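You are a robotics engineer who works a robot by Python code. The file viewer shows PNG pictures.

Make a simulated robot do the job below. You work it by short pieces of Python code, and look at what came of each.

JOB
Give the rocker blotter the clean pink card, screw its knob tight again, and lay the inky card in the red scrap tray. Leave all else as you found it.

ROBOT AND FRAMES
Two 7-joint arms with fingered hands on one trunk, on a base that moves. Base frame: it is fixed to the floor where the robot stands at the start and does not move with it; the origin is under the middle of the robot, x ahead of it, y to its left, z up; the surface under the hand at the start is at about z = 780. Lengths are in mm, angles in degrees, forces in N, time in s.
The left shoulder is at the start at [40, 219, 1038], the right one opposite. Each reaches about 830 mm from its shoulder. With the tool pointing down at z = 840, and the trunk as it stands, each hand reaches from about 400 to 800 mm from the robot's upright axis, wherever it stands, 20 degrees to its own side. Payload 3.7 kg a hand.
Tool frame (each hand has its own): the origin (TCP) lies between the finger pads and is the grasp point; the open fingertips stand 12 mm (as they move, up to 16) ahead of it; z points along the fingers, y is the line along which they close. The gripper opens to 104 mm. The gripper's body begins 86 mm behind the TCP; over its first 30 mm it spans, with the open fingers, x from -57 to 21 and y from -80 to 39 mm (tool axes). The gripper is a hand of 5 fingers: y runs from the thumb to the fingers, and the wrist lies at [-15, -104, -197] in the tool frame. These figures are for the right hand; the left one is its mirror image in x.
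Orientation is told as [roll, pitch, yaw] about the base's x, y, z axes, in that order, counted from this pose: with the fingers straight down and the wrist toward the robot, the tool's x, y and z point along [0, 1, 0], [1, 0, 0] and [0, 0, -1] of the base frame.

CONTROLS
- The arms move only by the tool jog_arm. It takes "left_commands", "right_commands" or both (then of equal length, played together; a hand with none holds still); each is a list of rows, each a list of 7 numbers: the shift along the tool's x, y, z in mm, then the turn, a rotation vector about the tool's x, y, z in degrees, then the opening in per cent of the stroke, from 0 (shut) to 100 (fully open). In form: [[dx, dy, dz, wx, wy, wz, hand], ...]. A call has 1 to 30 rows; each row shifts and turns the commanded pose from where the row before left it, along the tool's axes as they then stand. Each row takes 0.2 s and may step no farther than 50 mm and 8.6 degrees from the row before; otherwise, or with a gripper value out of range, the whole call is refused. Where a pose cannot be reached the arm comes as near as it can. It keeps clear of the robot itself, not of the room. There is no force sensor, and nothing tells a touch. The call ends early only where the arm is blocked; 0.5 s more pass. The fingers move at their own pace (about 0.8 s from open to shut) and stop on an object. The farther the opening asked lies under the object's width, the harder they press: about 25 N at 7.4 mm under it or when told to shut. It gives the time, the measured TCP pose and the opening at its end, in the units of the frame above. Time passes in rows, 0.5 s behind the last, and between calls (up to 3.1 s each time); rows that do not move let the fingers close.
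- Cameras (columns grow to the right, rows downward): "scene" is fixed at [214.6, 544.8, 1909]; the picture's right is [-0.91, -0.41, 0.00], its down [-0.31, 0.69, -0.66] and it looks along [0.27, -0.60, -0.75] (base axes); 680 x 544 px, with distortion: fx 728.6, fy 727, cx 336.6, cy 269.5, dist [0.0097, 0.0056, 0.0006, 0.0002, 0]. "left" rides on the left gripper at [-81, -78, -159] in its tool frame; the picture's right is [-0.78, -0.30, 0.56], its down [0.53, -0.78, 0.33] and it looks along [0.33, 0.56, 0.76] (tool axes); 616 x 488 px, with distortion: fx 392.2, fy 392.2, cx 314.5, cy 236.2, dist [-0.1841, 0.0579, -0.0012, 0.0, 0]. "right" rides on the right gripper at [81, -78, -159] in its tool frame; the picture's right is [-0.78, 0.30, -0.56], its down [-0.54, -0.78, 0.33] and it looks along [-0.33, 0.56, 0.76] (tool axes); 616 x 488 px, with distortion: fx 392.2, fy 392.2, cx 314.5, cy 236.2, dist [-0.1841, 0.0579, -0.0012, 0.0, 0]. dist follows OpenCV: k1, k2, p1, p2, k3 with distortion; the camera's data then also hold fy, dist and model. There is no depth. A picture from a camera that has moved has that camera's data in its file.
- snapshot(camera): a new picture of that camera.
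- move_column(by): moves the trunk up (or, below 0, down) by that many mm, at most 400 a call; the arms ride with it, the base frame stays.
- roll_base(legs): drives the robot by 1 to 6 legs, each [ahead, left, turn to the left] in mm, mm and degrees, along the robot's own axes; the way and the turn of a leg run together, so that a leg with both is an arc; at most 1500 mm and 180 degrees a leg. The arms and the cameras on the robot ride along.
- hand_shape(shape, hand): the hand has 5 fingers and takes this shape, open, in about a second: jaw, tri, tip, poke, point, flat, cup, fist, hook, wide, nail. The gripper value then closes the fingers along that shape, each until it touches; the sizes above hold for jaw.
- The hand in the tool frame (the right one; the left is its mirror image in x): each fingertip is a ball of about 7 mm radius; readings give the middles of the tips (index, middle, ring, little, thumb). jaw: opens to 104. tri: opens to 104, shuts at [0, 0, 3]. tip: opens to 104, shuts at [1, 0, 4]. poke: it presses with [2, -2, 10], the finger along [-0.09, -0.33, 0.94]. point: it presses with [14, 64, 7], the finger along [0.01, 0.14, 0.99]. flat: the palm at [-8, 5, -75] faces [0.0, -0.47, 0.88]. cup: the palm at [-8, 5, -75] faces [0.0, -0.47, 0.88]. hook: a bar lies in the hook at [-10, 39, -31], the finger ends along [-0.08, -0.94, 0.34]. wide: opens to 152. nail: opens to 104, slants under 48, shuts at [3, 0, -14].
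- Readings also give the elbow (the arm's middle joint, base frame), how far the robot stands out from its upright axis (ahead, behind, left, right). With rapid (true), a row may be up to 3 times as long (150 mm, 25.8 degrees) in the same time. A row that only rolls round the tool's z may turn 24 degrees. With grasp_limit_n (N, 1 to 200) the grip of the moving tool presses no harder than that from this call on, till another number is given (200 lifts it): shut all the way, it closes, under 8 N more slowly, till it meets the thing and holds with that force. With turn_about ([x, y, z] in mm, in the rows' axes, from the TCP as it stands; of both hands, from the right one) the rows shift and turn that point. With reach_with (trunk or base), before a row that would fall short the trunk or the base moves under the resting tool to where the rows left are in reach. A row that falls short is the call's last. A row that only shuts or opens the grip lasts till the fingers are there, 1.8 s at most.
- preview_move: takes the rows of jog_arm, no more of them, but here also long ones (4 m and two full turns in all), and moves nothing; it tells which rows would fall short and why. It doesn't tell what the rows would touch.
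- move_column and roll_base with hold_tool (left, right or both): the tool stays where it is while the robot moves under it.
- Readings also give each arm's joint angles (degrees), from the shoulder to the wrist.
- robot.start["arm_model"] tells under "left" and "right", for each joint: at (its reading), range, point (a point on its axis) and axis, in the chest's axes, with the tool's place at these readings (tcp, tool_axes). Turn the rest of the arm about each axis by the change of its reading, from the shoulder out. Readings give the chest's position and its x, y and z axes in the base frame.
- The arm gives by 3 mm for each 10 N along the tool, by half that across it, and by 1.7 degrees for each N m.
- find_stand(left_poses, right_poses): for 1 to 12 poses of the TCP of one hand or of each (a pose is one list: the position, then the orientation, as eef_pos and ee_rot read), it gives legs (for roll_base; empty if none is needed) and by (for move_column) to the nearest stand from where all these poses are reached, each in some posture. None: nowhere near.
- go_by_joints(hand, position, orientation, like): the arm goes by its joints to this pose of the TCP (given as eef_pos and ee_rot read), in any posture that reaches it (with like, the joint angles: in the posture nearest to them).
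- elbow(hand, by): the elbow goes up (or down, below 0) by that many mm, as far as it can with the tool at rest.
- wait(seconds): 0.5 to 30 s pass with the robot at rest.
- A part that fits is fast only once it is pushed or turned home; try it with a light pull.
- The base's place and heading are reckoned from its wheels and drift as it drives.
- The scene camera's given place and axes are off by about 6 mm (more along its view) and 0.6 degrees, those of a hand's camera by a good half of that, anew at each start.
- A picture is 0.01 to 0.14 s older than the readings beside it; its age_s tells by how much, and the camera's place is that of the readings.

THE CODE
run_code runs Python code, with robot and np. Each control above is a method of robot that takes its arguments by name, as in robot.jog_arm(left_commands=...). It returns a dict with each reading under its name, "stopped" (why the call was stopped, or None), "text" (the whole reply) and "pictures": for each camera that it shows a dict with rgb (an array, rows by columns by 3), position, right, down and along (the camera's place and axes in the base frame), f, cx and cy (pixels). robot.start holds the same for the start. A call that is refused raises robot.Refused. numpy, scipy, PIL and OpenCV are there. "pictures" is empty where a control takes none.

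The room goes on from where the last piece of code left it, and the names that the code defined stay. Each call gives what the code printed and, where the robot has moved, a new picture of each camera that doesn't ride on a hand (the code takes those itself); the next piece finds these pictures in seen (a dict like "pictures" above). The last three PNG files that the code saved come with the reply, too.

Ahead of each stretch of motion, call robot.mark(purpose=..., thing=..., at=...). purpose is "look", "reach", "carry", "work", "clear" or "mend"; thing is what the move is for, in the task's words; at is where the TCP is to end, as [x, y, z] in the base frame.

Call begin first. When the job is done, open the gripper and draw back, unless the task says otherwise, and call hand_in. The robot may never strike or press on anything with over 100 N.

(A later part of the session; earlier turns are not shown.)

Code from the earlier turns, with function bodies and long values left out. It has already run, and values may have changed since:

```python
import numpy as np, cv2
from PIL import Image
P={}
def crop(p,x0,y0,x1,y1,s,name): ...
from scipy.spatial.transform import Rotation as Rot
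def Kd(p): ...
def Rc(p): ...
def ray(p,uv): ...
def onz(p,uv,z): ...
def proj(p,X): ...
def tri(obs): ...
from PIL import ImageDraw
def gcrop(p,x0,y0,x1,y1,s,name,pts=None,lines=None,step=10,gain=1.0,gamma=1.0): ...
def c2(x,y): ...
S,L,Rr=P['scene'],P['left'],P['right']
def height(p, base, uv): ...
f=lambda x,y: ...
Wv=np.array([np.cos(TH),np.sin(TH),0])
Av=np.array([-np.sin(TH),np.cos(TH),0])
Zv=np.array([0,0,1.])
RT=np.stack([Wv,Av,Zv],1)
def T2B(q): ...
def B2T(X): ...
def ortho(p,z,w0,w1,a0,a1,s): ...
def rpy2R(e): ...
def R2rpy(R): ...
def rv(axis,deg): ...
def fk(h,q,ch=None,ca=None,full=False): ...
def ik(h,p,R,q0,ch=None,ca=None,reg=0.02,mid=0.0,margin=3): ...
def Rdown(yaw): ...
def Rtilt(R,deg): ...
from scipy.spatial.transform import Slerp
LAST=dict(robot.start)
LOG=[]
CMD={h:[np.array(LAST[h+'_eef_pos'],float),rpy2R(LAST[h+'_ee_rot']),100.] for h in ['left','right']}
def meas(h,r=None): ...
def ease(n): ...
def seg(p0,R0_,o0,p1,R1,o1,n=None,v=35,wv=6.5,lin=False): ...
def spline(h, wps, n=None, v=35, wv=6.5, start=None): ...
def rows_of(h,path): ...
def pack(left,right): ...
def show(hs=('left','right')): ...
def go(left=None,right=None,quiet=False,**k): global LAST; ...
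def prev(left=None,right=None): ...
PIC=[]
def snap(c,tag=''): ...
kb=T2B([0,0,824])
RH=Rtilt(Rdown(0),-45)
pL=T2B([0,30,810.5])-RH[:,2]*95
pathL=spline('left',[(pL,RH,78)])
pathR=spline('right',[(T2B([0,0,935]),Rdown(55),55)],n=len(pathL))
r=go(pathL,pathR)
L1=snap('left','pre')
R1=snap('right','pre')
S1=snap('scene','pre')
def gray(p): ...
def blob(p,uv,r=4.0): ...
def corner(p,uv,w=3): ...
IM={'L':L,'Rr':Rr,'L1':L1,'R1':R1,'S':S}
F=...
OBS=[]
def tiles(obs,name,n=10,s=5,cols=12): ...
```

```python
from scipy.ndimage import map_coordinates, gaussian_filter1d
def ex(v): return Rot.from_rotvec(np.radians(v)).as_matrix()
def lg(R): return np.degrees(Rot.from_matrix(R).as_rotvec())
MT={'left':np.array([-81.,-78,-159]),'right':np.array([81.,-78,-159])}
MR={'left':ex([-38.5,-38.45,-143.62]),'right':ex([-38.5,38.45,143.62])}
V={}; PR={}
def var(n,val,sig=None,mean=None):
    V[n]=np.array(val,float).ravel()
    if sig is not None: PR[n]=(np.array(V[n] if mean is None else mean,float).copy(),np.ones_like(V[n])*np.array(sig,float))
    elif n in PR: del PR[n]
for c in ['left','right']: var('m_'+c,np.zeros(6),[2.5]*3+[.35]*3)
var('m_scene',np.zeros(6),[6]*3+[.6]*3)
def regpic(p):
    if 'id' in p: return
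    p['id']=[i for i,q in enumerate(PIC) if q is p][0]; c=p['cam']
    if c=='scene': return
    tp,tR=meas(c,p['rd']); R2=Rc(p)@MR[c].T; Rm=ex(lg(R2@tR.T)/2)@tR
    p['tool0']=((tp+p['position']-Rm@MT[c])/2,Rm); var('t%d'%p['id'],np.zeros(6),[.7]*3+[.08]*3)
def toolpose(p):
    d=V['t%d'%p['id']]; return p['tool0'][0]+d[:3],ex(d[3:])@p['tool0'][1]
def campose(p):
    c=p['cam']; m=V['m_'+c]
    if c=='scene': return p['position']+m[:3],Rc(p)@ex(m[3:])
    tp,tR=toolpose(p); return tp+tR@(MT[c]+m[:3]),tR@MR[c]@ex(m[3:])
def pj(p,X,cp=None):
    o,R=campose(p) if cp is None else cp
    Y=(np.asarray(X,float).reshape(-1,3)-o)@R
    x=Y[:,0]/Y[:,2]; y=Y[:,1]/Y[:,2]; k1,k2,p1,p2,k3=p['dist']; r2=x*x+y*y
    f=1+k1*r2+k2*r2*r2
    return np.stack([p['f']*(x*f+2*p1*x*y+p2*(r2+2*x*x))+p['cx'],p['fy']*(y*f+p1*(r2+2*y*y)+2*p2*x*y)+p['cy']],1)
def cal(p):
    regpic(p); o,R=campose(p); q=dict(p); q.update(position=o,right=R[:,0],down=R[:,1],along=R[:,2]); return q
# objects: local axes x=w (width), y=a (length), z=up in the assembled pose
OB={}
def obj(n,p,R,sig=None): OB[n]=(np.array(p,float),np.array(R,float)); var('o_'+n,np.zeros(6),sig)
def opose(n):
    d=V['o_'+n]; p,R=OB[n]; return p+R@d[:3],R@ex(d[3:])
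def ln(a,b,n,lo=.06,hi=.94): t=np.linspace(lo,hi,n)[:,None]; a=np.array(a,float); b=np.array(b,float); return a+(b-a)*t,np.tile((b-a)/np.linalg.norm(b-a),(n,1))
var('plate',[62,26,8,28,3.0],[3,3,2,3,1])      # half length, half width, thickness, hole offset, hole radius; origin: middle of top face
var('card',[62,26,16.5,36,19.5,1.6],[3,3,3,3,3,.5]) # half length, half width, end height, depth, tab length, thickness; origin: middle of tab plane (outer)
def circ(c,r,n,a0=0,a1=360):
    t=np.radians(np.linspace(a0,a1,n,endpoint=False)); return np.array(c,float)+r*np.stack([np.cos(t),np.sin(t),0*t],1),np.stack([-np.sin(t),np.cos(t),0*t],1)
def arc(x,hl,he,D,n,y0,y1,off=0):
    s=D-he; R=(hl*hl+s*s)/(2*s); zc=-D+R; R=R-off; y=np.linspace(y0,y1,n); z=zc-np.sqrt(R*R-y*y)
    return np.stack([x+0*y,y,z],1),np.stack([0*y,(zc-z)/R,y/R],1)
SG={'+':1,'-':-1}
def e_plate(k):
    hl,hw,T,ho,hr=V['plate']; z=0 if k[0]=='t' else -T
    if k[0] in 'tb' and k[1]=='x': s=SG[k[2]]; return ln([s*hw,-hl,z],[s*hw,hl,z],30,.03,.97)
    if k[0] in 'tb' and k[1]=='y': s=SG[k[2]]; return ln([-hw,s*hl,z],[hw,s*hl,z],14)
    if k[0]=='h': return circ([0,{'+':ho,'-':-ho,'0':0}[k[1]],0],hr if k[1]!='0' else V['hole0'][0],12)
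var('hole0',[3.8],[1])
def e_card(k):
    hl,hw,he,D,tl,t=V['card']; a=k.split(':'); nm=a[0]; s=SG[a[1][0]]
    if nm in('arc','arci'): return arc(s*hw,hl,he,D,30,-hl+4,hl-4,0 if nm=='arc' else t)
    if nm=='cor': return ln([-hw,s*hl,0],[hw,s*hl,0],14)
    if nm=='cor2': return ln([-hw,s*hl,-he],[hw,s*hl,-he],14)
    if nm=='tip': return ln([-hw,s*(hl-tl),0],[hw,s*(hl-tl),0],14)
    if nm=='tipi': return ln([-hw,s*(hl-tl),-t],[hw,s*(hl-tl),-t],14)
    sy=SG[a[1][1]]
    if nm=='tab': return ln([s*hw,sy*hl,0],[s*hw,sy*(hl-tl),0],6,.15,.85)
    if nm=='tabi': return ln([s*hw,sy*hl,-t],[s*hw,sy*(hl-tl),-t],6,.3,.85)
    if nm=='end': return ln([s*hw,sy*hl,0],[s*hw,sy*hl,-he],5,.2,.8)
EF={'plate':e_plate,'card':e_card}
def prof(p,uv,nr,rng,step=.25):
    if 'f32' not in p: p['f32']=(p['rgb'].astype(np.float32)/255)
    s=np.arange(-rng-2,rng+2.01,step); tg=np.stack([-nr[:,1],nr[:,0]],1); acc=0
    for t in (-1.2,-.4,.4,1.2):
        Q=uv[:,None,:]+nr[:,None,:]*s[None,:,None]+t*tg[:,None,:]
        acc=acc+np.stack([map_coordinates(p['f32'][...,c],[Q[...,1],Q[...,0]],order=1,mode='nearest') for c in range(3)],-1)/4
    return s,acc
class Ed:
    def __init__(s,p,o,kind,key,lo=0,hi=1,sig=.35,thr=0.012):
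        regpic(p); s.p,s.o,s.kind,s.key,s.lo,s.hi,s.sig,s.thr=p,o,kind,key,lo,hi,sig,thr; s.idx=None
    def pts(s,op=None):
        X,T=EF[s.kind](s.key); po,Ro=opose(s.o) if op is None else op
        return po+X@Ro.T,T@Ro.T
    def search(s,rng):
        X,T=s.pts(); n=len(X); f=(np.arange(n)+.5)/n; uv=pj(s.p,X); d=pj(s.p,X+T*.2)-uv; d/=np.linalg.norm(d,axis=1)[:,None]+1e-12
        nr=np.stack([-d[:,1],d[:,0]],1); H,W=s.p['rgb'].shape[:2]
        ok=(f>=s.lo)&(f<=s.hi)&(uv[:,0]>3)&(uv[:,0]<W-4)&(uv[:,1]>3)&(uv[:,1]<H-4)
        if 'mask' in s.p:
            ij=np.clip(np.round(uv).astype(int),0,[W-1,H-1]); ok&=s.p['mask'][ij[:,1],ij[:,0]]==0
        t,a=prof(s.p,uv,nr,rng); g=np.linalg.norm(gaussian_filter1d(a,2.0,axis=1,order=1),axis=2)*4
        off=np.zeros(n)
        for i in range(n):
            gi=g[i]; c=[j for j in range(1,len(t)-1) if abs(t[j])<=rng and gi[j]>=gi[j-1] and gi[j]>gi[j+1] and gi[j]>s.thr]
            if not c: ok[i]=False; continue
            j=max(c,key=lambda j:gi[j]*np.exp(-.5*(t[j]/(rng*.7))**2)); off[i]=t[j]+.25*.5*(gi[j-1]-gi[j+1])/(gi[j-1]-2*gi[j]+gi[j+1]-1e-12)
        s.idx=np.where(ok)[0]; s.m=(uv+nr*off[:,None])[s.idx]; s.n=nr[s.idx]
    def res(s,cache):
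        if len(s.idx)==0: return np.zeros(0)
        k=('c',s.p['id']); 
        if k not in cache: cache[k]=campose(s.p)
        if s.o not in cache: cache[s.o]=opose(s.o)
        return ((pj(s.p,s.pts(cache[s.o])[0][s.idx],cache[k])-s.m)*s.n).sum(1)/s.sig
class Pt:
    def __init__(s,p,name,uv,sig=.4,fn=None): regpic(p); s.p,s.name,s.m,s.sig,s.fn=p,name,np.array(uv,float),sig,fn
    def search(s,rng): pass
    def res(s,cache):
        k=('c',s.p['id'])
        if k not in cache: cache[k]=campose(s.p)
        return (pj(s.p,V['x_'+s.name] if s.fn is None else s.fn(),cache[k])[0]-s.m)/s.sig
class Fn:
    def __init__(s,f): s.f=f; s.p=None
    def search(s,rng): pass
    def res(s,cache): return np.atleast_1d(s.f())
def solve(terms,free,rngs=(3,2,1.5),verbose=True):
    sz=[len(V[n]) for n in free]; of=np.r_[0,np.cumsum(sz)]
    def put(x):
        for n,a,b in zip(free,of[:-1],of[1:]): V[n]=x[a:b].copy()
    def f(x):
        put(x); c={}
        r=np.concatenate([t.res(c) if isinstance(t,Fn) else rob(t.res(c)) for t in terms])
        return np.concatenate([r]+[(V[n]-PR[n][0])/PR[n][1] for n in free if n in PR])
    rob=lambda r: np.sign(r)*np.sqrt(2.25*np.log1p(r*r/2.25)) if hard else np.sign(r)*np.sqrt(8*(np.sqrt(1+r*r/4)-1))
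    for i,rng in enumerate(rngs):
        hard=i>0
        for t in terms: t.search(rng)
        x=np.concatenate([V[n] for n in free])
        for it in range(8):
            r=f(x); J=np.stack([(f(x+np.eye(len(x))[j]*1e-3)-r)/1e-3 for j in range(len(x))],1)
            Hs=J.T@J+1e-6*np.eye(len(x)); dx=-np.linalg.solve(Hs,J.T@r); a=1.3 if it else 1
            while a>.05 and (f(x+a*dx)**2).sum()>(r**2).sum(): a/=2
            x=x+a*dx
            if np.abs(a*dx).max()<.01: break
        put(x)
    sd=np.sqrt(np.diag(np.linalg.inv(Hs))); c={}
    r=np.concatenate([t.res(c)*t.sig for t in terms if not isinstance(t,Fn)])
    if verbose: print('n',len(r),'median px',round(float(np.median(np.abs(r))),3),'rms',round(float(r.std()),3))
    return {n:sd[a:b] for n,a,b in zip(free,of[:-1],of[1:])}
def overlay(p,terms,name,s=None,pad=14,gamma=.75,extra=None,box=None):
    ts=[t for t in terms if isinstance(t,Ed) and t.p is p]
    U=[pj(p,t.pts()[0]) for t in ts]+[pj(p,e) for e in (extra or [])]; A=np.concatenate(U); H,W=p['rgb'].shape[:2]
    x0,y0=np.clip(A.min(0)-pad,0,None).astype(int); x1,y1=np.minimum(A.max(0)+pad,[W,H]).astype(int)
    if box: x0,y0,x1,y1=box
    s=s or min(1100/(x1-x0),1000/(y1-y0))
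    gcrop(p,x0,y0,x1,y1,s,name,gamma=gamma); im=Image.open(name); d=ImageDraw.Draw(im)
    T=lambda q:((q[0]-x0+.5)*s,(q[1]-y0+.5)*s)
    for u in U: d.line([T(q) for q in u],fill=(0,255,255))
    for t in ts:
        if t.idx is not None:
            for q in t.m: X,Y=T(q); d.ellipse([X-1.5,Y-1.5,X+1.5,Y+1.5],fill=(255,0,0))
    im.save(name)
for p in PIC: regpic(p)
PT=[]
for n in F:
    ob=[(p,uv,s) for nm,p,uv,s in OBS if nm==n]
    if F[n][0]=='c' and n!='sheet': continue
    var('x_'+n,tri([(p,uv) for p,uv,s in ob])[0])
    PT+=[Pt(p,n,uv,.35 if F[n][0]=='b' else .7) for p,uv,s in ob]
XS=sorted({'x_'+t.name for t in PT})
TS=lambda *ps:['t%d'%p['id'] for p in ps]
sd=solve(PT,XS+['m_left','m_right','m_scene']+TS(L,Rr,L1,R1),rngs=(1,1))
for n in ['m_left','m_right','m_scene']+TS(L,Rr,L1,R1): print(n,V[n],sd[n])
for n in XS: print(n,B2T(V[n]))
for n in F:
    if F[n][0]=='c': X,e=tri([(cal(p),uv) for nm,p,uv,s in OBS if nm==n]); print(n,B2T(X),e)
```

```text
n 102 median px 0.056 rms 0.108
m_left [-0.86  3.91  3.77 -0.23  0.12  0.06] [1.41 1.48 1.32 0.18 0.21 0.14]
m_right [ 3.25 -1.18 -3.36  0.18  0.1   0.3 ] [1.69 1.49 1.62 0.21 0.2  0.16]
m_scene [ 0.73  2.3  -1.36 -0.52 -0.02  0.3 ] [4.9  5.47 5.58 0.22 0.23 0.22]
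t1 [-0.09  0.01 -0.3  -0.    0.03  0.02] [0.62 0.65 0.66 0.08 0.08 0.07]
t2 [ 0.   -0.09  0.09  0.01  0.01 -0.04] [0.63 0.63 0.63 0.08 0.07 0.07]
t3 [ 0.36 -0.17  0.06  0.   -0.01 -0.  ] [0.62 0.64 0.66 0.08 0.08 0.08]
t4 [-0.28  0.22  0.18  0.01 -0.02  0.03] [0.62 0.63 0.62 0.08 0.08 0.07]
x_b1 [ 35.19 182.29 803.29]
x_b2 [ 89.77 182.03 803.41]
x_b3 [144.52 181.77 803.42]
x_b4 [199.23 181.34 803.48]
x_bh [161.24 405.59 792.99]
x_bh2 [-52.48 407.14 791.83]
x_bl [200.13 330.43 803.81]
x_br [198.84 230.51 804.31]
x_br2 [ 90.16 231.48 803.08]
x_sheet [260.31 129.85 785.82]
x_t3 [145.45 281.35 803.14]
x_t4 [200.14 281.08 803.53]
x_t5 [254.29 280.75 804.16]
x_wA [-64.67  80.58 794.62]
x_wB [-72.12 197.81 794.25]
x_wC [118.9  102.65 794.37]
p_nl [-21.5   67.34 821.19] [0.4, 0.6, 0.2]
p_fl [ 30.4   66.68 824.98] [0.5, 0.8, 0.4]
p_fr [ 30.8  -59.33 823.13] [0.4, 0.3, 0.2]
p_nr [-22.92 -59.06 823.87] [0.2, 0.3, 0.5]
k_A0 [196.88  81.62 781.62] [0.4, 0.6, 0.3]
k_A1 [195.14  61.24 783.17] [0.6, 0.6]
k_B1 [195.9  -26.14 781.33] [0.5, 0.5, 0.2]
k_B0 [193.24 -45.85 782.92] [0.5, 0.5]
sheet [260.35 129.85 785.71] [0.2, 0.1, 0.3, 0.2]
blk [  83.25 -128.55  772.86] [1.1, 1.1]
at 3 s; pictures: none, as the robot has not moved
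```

```python
obj('plate0',T2B([4,4,824]),RT)
# standing card: local z (tab side) -> -w, local y -> a, local x -> y cross z
Rstand=np.stack([np.cross(Av,-Wv),Av,-Wv],1); print(Rstand[:,0])
obj('pink0',T2B([195.5,18,808]),Rstand)
EP=[]
for p,keys in [(Rr,['tx+','tx-','ty+','ty-','h+','h-']),(L1,['tx+','tx-','ty+','ty-','h+']),(R1,['tx+','tx-','ty+','ty-','h+','h-'])]:
    for k in keys:
        if k=='tx+':
            EP+=[Ed(p,'plate0','plate',k,0,.25 if p is not R1 else .08),Ed(p,'plate0','plate',k,.65,1)]
        else: EP.append(Ed(p,'plate0','plate',k))
EP+=[Ed(Rr,'plate0','plate','bx-',0.05,.95)]
EC=[]
for p in [Rr,L1]:
    for k in ['arc:+','tip:+','tip:-','cor:-','tab:-+','tab:--']+(['cor:+'] if p is Rr else ['cor2:+']): EC.append(Ed(p,'pink0','card',k))
    EC.append(Ed(p,'pink0','card','arci:-',.22,.8))
sd=solve(EP,['o_plate0','plate'],(4,3,2,1.5)); print(V['o_plate0'],V['plate'])
sd=solve(EC,['o_pink0','card'],(4,3,2,1.5)); print(V['o_pink0'],V['card'])
CALF=['m_left','m_right','m_scene']+TS(L,Rr,L1,R1)
sd=solve(PT+EP+EC,XS+CALF+['o_plate0','plate','o_pink0','card'],(1.5,1.2))
for n in CALF+['o_plate0','plate','o_pink0','card']: print(n,V[n],sd[n])
print(B2T(opose('plate0')[0]),B2T(opose('pink0')[0]))
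overlay(Rr,EP,'a.png'); overlay(L1,EP,'b.png'); overlay(L1,EC,'c.png')
```

```text
[-0.  0.  1.]
n 306 median px 0.11 rms 0.202
[-0.03 -0.26 -0.31  0.01 -0.2  -0.33] [63.26 26.69  7.77 27.74  3.01]
n 228 median px 0.174 rms 0.423
[-1.79 -0.43 -1.12 -0.85 -0.64 -0.01] [63.91 26.52 14.06 34.85 20.4   1.6 ]
n 636 median px 0.095 rms 0.197
m_left [-0.46  4.44  3.31 -0.21  0.14  0.1 ] [1.28 1.4  1.23 0.15 0.17 0.13]
m_right [ 3.63 -1.01 -3.54  0.22  0.19  0.24] [1.41 1.37 1.36 0.17 0.16 0.14]
m_scene [ 1.31  1.56 -2.36 -0.51 -0.02  0.3 ] [4.84 5.41 5.5  0.22 0.23 0.21]
t1 [-0.15 -0.03 -0.26 -0.01  0.02  0.03] [0.6  0.64 0.65 0.08 0.08 0.07]
t2 [-0.1  -0.   -0.    0.04 -0.   -0.05] [0.6  0.61 0.55 0.07 0.07 0.06]
t3 [ 0.47 -0.15  0.04  0.03 -0.01 -0.01] [0.6  0.63 0.65 0.07 0.08 0.07]
t4 [-0.14  0.23  0.31 -0.03  0.    0.05] [0.6  0.62 0.54 0.07 0.07 0.06]
o_plate0 [ 0.76  0.13 -0.62  0.08 -0.26 -0.29] [1.75 1.4  2.46 0.2  0.31 0.15]
plate [63.41 26.75  7.67 27.82  3.01] [0.47 0.2  0.19 0.21 0.05]
o_pink0 [-1.79 -0.06 -1.95 -0.82 -0.57  0.05] [2.56 1.59 2.83 0.21 0.47 0.2 ]
card [63.94 26.37 14.48 34.94 20.37  1.65] [0.46 0.26 0.48 0.5  0.18 0.4 ]
[  4.76   4.13 823.38] [197.45  17.94 806.21]
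at 3 s; pictures: a.png, b.png, c.png
```

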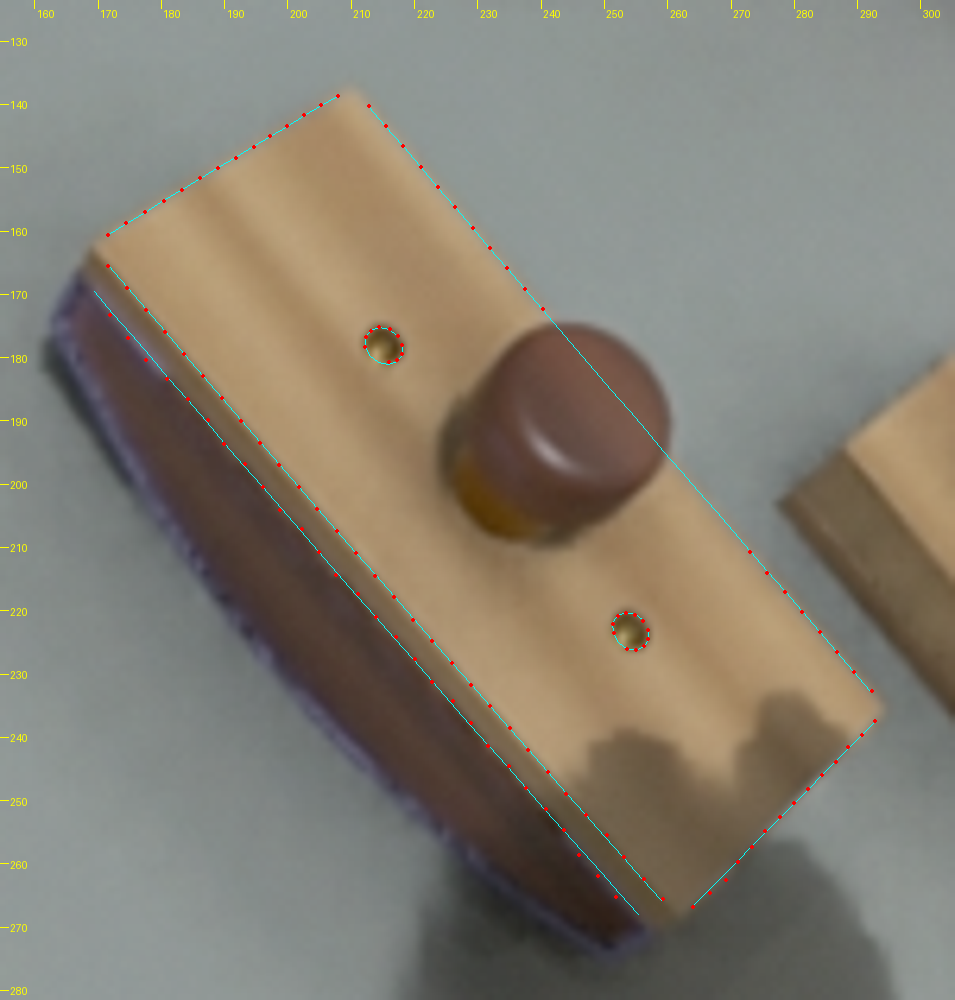

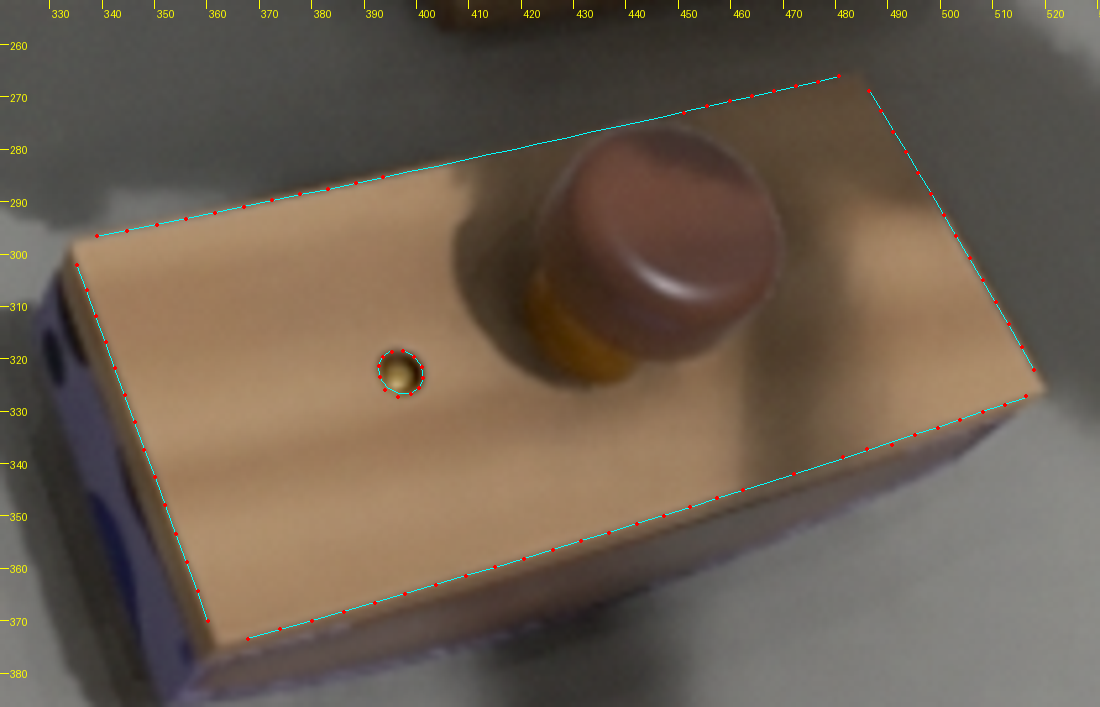

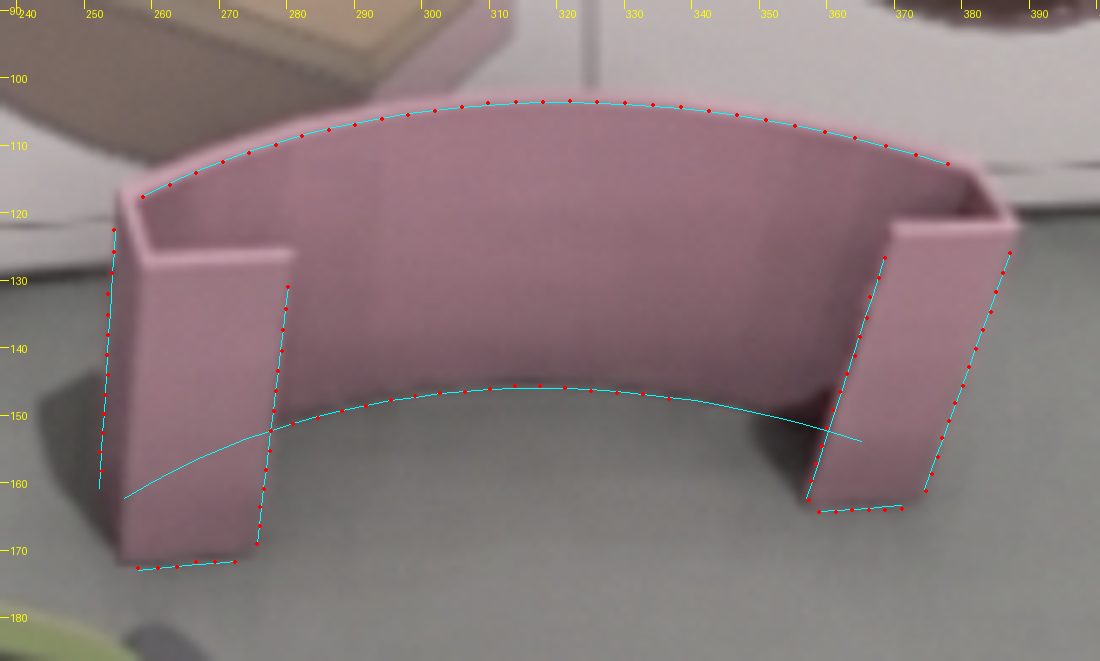

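```python
def sph(p,c,r,n=24,a0=0,a1=360):
    o,R=campose(p); d=c-o; D=np.linalg.norm(d); d/=D; u=R[:,0]-d*(d@R[:,0]); u/=np.linalg.norm(u); v=np.cross(d,u)
    t=np.radians(np.linspace(a0,a1,n)); rr=r*np.sqrt(1-(r/D)**2)
    return c-d*r*r/D+rr*(np.cos(t)[:,None]*u+np.sin(t)[:,None]*v), -np.sin(t)[:,None]*u+np.cos(t)[:,None]*v
def tipsW(p):
    tp,tR=toolpose(p); return tp+np.array(p['rd'][p['cam']+'_fingertips'])@tR.T
overlay(L1,[],'a.png',extra=[sph(L1,c,7)[0] for c in list(tipsW(L1))+list(tipsW(R1))],box=(200,130,616,460),gamma=.55)
overlay(R1,[],'b.png',extra=[sph(R1,c,7)[0] for c in list(tipsW(L1))+list(tipsW(R1))],box=(130,120,420,420),gamma=.55)
```

```text
at 3 s; pictures: a.png, b.png
```

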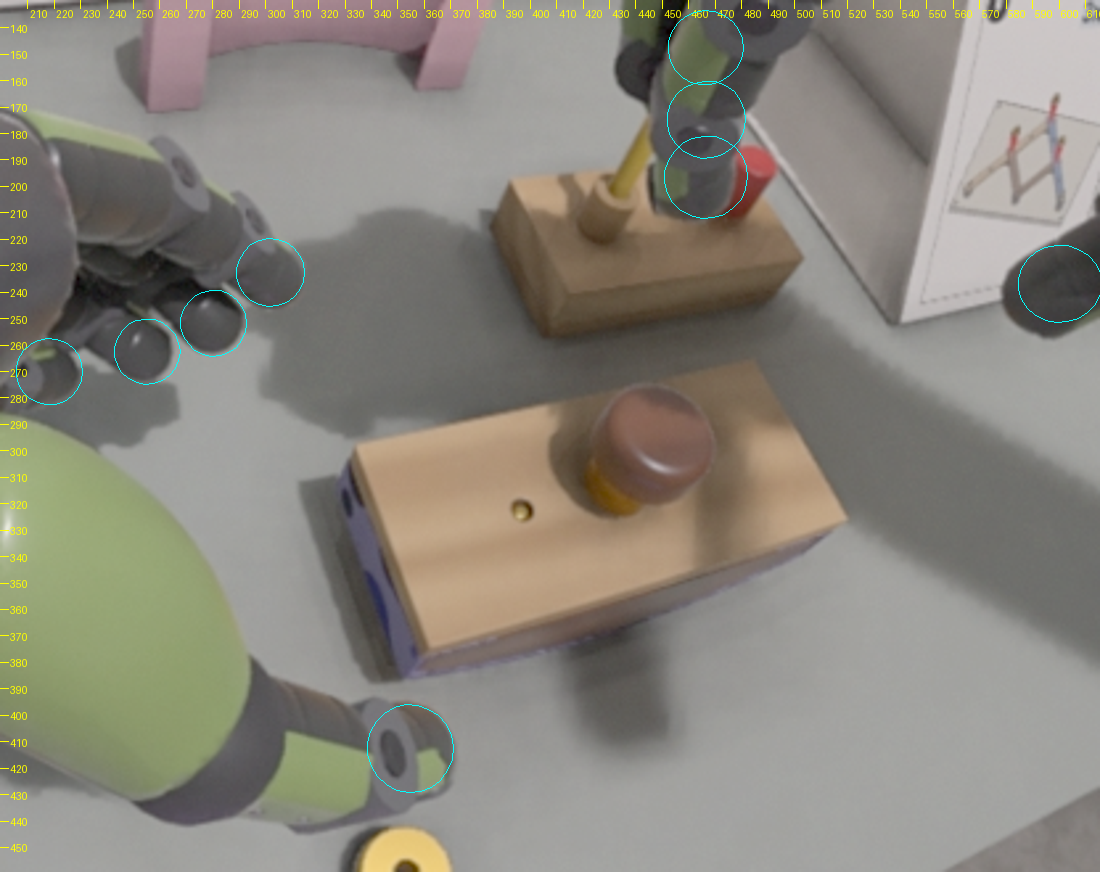

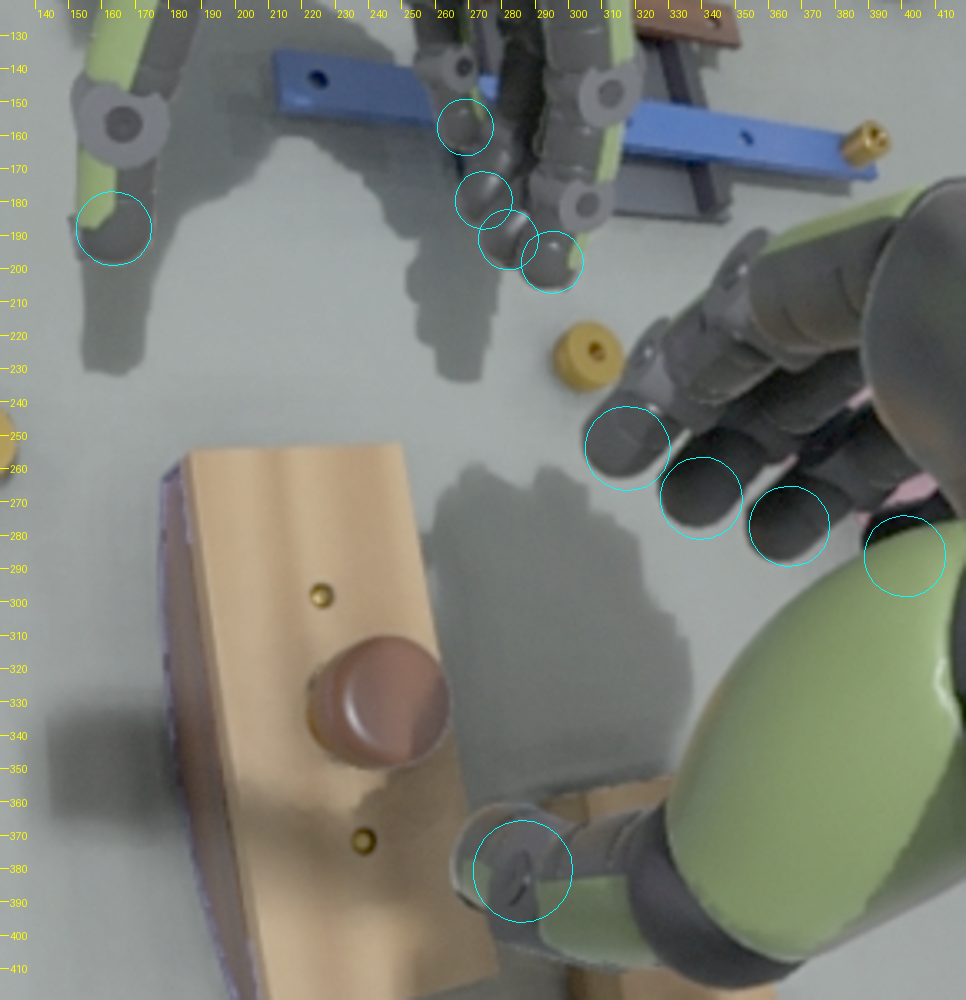

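```python
def uncrop(box,xy):
    x0,y0,x1,y1=box; s=min(1100/(x1-x0),1000/(y1-y0)); return (xy[0]/s+x0-.5,xy[1]/s+y0-.5)
bL=(200,130,616,460); bR=(130,120,420,420)
def tipfn(p,i): return lambda: tipsW(p)[i]
TIP=[]
for p,b,src,i,xy in [(L1,bL,L1,0,(270,270)),(L1,bL,L1,1,(212,321)),(L1,bL,L1,2,(145,349)),(L1,bL,L1,4,(412,748)),
   (L1,bL,R1,0,(695,179)),(L1,bL,R1,4,(1047,293)),
   (R1,bR,L1,4,(113,226)),(R1,bR,L1,0,(551,260)),(R1,bR,L1,3,(465,127)),
   (R1,bR,R1,0,(622,438)),(R1,bR,R1,1,(699,486)),(R1,bR,R1,2,(787,521)),(R1,bR,R1,4,(504,855))]:
    TIP.append(Pt(p,'tip',uncrop(b,xy),1.2,tipfn(src,i)))
EC=[t for t in EC if t.key!='arc:+']
sd=solve(PT+EP+EC+TIP,XS+CALF+['o_plate0','plate','o_pink0','card'],(1.5,1.2))
for n in CALF+['o_plate0','plate','o_pink0','card']: print(n,V[n],sd[n])
print(B2T(opose('plate0')[0]),B2T(opose('pink0')[0]))
print([np.round(t.res({})*t.sig,1) for t in TIP])
def knobc(po,Ro,prf): return [po+circ([0,0,z],r,40)[0]@Ro.T for z,r in prf]
po,Ro=opose('plate0'); prf=[(0,9.5),(12,9.5),(13,13.2),(25,13.8),(30,11)]
for p,n in [(Rr,'a.png'),(L1,'b.png'),(R1,'c.png')]: overlay(p,[],n,extra=knobc(po,Ro,prf),gamma=.6,pad=8)
```

```text
n 602 median px 0.094 rms 0.31
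m_left [-0.31  4.22  3.09 -0.2   0.26  0.09] [0.65 0.55 0.57 0.14 0.15 0.11]
m_right [ 2.98 -2.66 -4.8   0.14  0.17  0.24] [0.72 0.58 0.7  0.15 0.14 0.12]
m_scene [ 0.81  2.11 -1.86 -0.48 -0.01  0.28] [4.68 5.09 5.27 0.21 0.21 0.2 ]
t1 [-0.27 -0.04 -0.09 -0.01  0.02  0.01] [0.58 0.59 0.62 0.07 0.08 0.07]
t2 [ 0.36 -0.14 -0.08  0.02 -0.02 -0.06] [0.5  0.52 0.52 0.07 0.07 0.06]
t3 [ 0.09 -0.69  0.32  0.02 -0.01  0.  ] [0.45 0.46 0.52 0.07 0.07 0.07]
t4 [-0.09  0.91 -0.08 -0.02  0.02  0.04] [0.45 0.44 0.47 0.07 0.07 0.06]
o_plate0 [ 0.4  -1.25 -0.78 -0.01 -0.25 -0.34] [0.56 0.53 0.78 0.17 0.3  0.13]
plate [63.64 26.84  7.7  27.92  3.02] [0.19 0.1  0.18 0.1  0.04]
o_pink0 [-1.94 -1.55 -2.1  -0.83  0.16 -0.1 ] [3.24 0.74 1.07 0.19 0.53 0.19]
card [64.13 26.21 14.67 35.76 20.4   1.86] [0.22 3.   0.66 0.63 0.13 0.47]
[  4.4    2.75 823.22] [197.6   16.45 806.06]
[array([-0.3,  0.7]), array([0.1, 0.5]), array([0.4, 0.7]), array([-1.1, -0.5]), array([0.5, 0.4]), array([ 1. , -2.5]), array([0.8, 0.2]), array([ 0.4, -0. ]), array([ 0.3, -0.5]), array([0.5, 0.3]), array([-0.6,  0.8]), array([-0.8, -1.3]), array([4.4, 0.6])]
at 3 s; pictures: a.png, b.png, c.png
```

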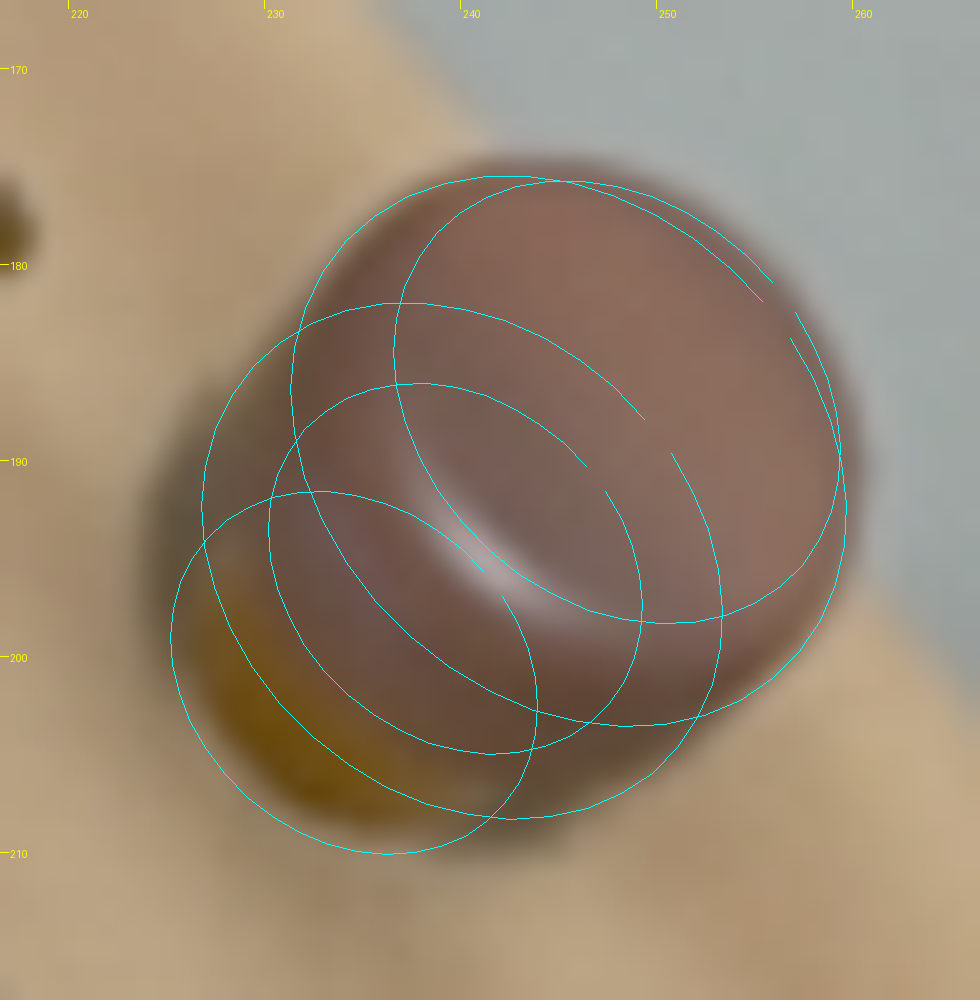

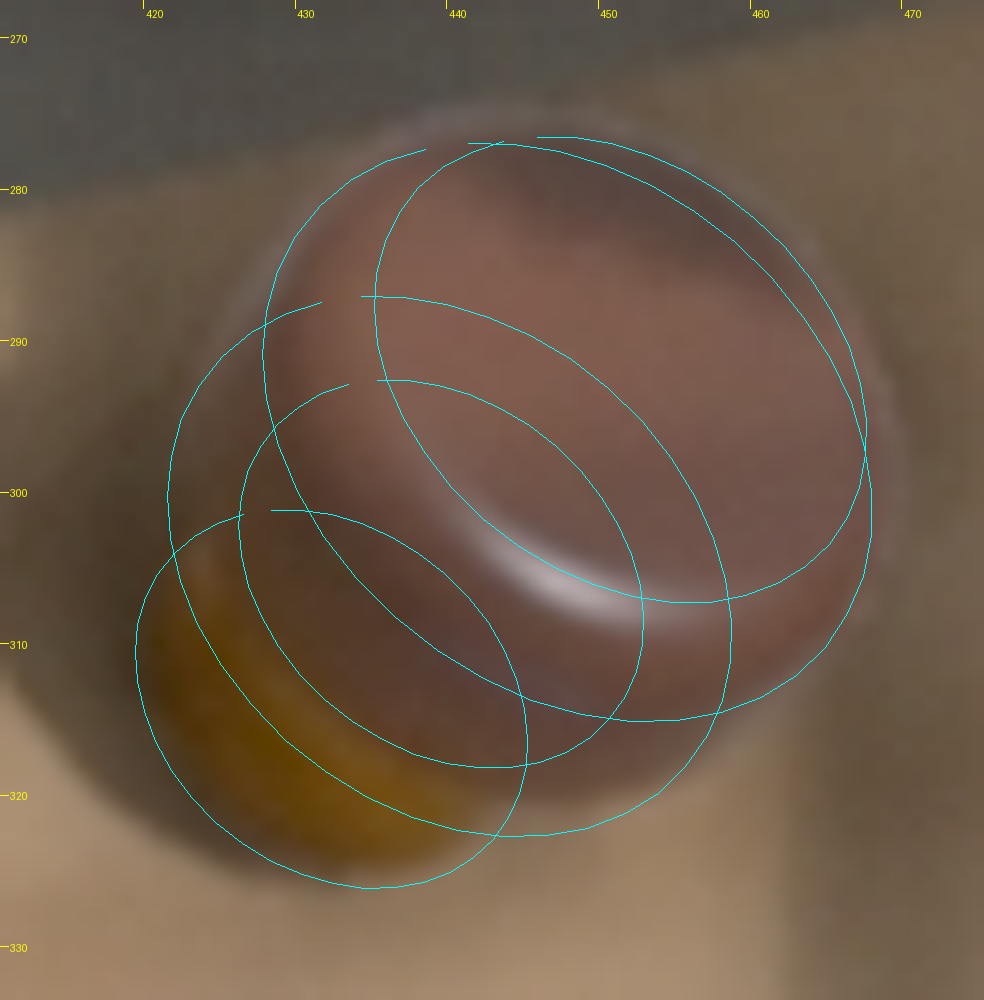

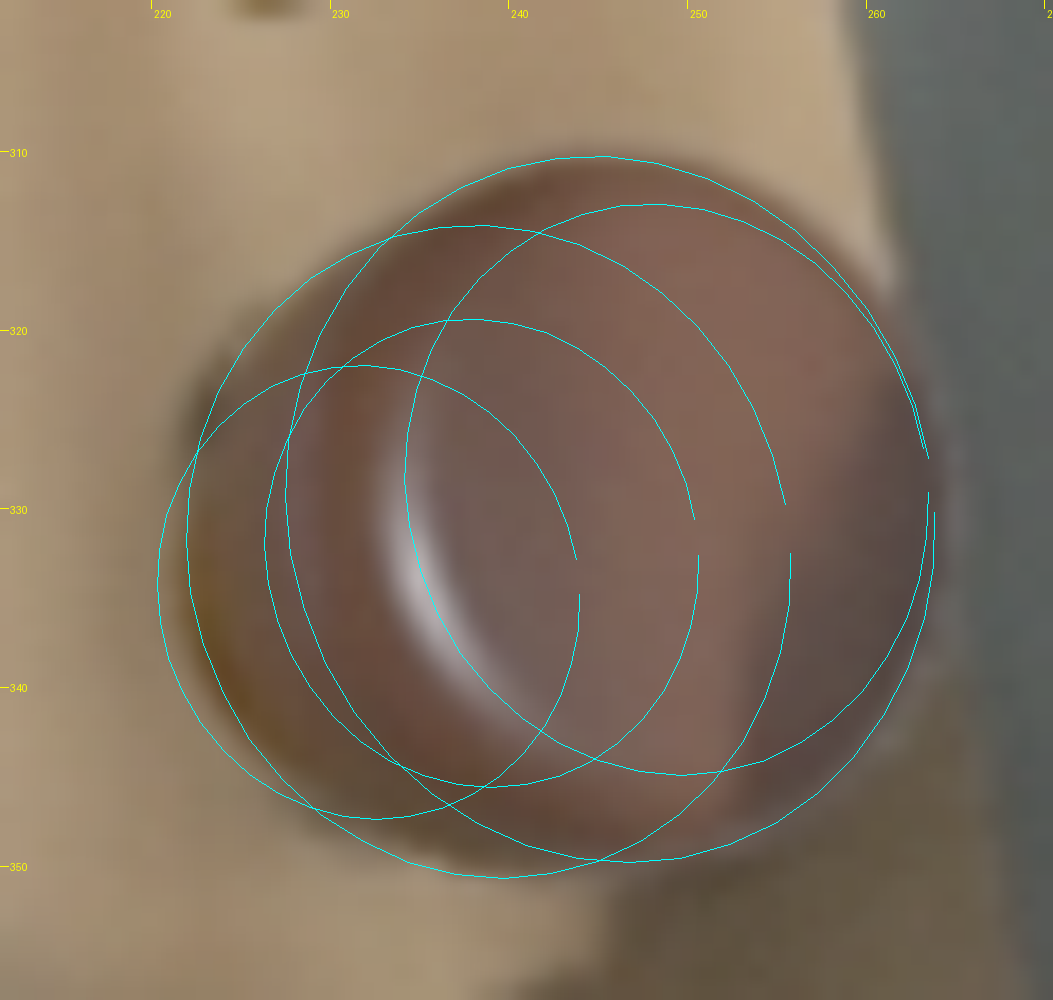

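```python
def in_tool(p,uv,src,x):
    o,v=ray(cal(p),uv); tp,tR=toolpose(src); o=tR.T@(o-tp); v=tR.T@v; return o+v*(x-o[0])/v[0]
for n,xy,x in [('knuckle',(598,150),-14),('pip',(626,296),-16),('dip',(607,362),-14),('t_mcp',(366,200),-5),('t_ip',(333,314),-11),('t_cmc',(452,75),-8),('little dip',(531,281),35),('little pip',(520,225),45),('little base',(510,160),45)]:
    print(n,in_tool(R1,c2(*xy),L1,x))
tp,tR=toolpose(L1)
for n,a,b in [('pip',(537,398),(626,296)),('dip',(585,436),(607,362)),('t_ip',(697,827),(333,314)),('knuckle',(385,420),(598,150)),('t_mcp',(545,800),(366,200)),('t_cmc',(390,660),(452,75))]:
    X,e=tri([(cal(L1),c2(*a)),(cal(R1),c2(*b))]); print(n,tR.T@(X-tp),e)
gcrop(S1,340,140,560,360,5,'a.png',gamma=.7)
```

```text
knuckle [-14.    21.9  -82.32]
pip [-16.    45.28 -37.19]
dip [-14.    45.64 -12.24]
t_mcp [ -5.   -46.22 -53.04]
t_ip [-11.   -52.81 -19.64]
t_cmc [ -8.   -28.43 -92.91]
little dip [ 35.    35.67 -28.84]
little pip [ 45.    31.06 -48.59]
little base [ 45.    21.08 -72.17]
pip [-15.08  45.17 -36.74] [0.7, 0.7]
dip [-10.8   48.02 -11.35] [0.1, 0.1]
t_ip [ -8.71 -51.75 -19.05] [0.4, 0.4]
knuckle [-10.06  21.78 -81.24] [2.5, 2.5]
t_mcp [ -1.86 -44.32 -52.77] [0.9, 0.9]
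t_cmc [-14.54 -30.86 -92.44] [0.1, 0.1]
at 3 s; pictures: a.png
```

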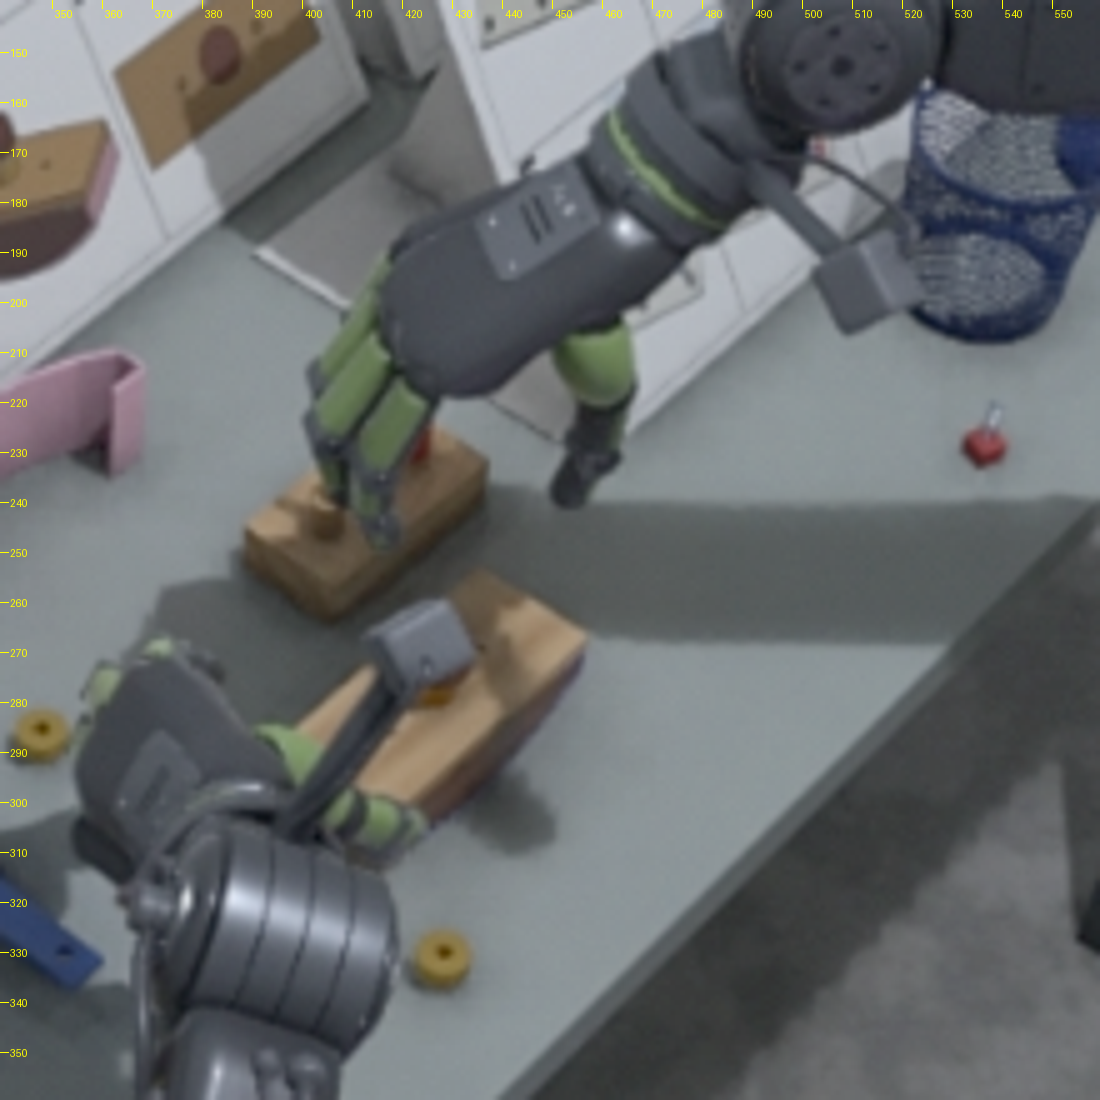

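```python
def hand_sph(h,g):
    y=g/2+7; S_=[]
    def cap(a,b,ra,rb,nm,n=5):
        for t in np.linspace(0,1,n): S_.append((np.array(a)*(1-t)+np.array(b)*t,ra*(1-t)+rb*t,nm))
    for nm,kn,tip in [('index',(8,22,-80),(6,y,4)),('middle',(-11,22,-82),(-11,y,4)),('ring',(-29,20,-82),(-27.5,y+1,0)),('little',(-45,15,-84),(-43,y+2,-13))]:
        pip=((kn[0]+tip[0])/2,26+0.45*y,tip[2]-40 if nm!='little' else -47)
        cap(kn,pip,13,9,nm); cap(pip,tip,9,7,nm)
        cap(kn,(-15+(kn[0]+15)*.6,-35,-115),14,19,'palm',6)
    cap((-15,-45,-122),(-15,-75,-158),33,35,'wrist',3); cap((-15,-104,-197),(-15,-104,-197),52,52,'wrist',1)
    mcp=(0,-25-.42*y,-53); mid=(4,-30-.2*y,-72)
    cap((8,-30,-92),mid,14,19,'thumb',3); cap(mid,mcp,19,13,'thumb',3); cap(mcp,(0,-y-4,-19),12,10,'thumb'); cap((0,-y-4,-19),(0,-y,3),10,7.5,'thumb',4)
    cap((85,-85,-168),(85,-85,-168),22,22,'cam',1); cap((20,-80,-170),(85,-85,-168),9,9,'cam',5)
    C=np.array([s[0] for s in S_],float); 
    if h=='left': C[:,0]*=-1
    return C,np.array([s[1] for s in S_]),[s[2] for s in S_]
def hand_w(h,p,R,g): C,r,n=hand_sph(h,g); return p+C@R.T,r,n
def clear(A,B):
    D=np.linalg.norm(A[0][:,None]-B[0][None],axis=2)-A[1][:,None]-B[1][None]; i,j=np.unravel_index(D.argmin(),D.shape); return round(D[i,j],1),A[2][i],B[2][j]
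def clear_box(A,po,Ro,half):
    Q=np.abs((A[0]-po)@Ro)-np.array(half); D=np.linalg.norm(np.maximum(Q,0),axis=1)+np.minimum(Q.max(1),0)-A[1]; return round(D.min(),1),A[2][D.argmin()]
BP,BR=opose('plate0'); BY=-0.34
RB=rv(Zv,BY)@RT
def Bl(w,a,z): return np.array([BP[0],BP[1],0])+RB@np.array([w,a,z])
RH=Rtilt(Rdown(BY),-42); pH=Bl(0,30,810)
Hs=hand_w('left',pH,RH,53)
def kpose(y,z=848.7,off=2.0):
    R=Rdown(y); return Bl(0,0,z)+R[:,0]*off,R
for y in range(20,221,20): print(y,clear(Hs,hand_w('right',*kpose(y),28)),clear(Hs,hand_w('right',*kpose(y),46)))
print('H lowest',(Hs[0][:,2]-Hs[1]).min())
for dz in [0,10,20,30,40]: print('plate up',dz,clear_box(Hs,Bl(0,0,819.4+dz),RB,[26.8,63.6,3.85]))
```

```text
20 (np.float64(0.6), 'cam', 'cam') (np.float64(0.6), 'cam', 'cam')
40 (np.float64(21.1), 'index', 'index') (np.float64(13.8), 'index', 'index')
60 (np.float64(19.5), 'index', 'middle') (np.float64(12.5), 'index', 'middle')
80 (np.float64(15.3), 'index', 'ring') (np.float64(8.1), 'index', 'ring')
100 (np.float64(11.7), 'index', 'little') (np.float64(4.0), 'index', 'little')
120 (np.float64(6.2), 'index', 'little') (np.float64(1.7), 'index', 'little')
140 (np.float64(9.7), 'palm', 'little') (np.float64(8.0), 'palm', 'little')
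160 (np.float64(10.2), 'thumb', 'little') (np.float64(4.9), 'thumb', 'little')
180 (np.float64(9.4), 'thumb', 'little') (np.float64(7.3), 'thumb', 'little')
200 (np.float64(16.4), 'thumb', 'little') (np.float64(19.1), 'thumb', 'little')
220 (np.float64(21.2), 'index', 'thumb') (np.float64(14.1), 'index', 'thumb')
H lowest 783.8882666577753
plate up 0 (np.float64(0.0), 'thumb')
plate up 10 (np.float64(0.6), 'thumb')
plate up 20 (np.float64(0.4), 'thumb')
plate up 30 (np.float64(-4.2), 'index')
plate up 40 (np.float64(-6.3), 'index')
at 3 s; pictures: none, as the robot has not moved
```

```python
pH=Bl(0,44,810); Hs=hand_w('left',pH,RH,53)
for y in range(20,221,20): print(y,clear(Hs,hand_w('right',*kpose(y),28)),clear(Hs,hand_w('right',*kpose(y),46)))
for dz in [0,10,20,30,40]: print('plate up',dz,clear_box(Hs,Bl(0,0,819.4+dz),RB,[26.8,63.6,3.85]))
def pct(mm): return mm/1.036
pathL=spline('left',[(pH-RH[:,2]*40,RH,74),(pH,RH,68)],n=6)
pk,Rk=kpose(35)
pathR=spline('right',[(pk+[0,0,45],Rdown(40),48),(pk+[0,0,0],Rk,46)],n=6)
for a,b in zip(pathL,pathR): print(B2T(a[0]),B2T(b[0]),clear(hand_w('left',a[0],a[1],a[2]*1.04),hand_w('right',b[0],b[1],b[2]*1.04)),clear_box(hand_w('left',a[0],a[1],a[2]*1.04),Bl(0,0,810),RB,[26.8,64,13]))
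stroke=[(*kpose(y),20) for y in np.arange(35,211,7.5)[1:]]
r=prev(None,pathR+stroke)
r=prev(pathL,pathR)
```

```text
20 (np.float64(10.3), 'cam', 'cam') (np.float64(10.3), 'cam', 'cam')
40 (np.float64(28.4), 'index', 'index') (np.float64(21.3), 'index', 'index')
60 (np.float64(28.5), 'index', 'middle') (np.float64(21.8), 'index', 'middle')
80 (np.float64(25.4), 'index', 'ring') (np.float64(18.3), 'index', 'ring')
100 (np.float64(21.4), 'index', 'ring') (np.float64(16.1), 'index', 'little')
120 (np.float64(17.2), 'index', 'little') (np.float64(13.1), 'index', 'little')
140 (np.float64(20.8), 'index', 'little') (np.float64(20.8), 'palm', 'little')
160 (np.float64(21.1), 'thumb', 'little') (np.float64(16.6), 'thumb', 'little')
180 (np.float64(21.9), 'thumb', 'little') (np.float64(19.5), 'thumb', 'little')
200 (np.float64(27.2), 'thumb', 'little') (np.float64(29.6), 'index', 'thumb')
220 (np.float64(30.2), 'index', 'thumb') (np.float64(23.8), 'index', 'thumb')
plate up 0 (np.float64(0.0), 'thumb')
plate up 10 (np.float64(0.6), 'thumb')
plate up 20 (np.float64(1.3), 'thumb')
plate up 30 (np.float64(1.5), 'index')
plate up 40 (np.float64(2.9), 'index')
[  1.45  92.13 868.28] [  1.     1.34 930.62] (np.float64(68.7), 'index', 'index') (np.float64(42.3), 'middle')
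[  3.06  84.45 855.57] [  2.18   2.93 920.82] (np.float64(64.4), 'index', 'index') (np.float64(29.6), 'middle')
[  4.6   74.96 841.7 ] [  3.05   4.11 905.84] (np.float64(56.9), 'index', 'index') (np.float64(17.5), 'middle')
[  5.48  64.55 828.52] [  3.25   4.39 888.15] (np.float64(47.7), 'index', 'index') (np.float64(9.7), 'thumb')
[  5.19  54.42 817.53] [  3.25   4.39 866.66] (np.float64(34.8), 'index', 'index') (np.float64(8.4), 'thumb')
[  4.66  46.75 810.  ] [  3.25   4.39 848.7 ] (np.float64(24.0), 'index', 'index') (np.float64(8.1), 'thumb')
every row is in reach
right fingertips at the last pose, as now bent (base frame): [[399.0, -362.0, 846.0], [396.0, -345.0, 845.0], [392.0, -330.0, 849.0], [388.0, -314.0, 861.0], [468.0, -345.0, 847.0]]
every row is in reach
left fingertips at the last pose, as now bent (base frame): [[489.0, -328.0, 812.0], [492.0, -316.0, 800.0], [497.0, -303.0, 793.0], [503.0, -283.0, 793.0], [399.0, -293.0, 808.0]]
right fingertips at the last pose, as now bent (base frame): [[464.0, -330.0, 845.0], [468.0, -347.0, 846.0], [475.0, -361.0, 850.0], [480.0, -376.0, 862.0], [397.0, -356.0, 847.0]]
at 3 s; pictures: scene
```

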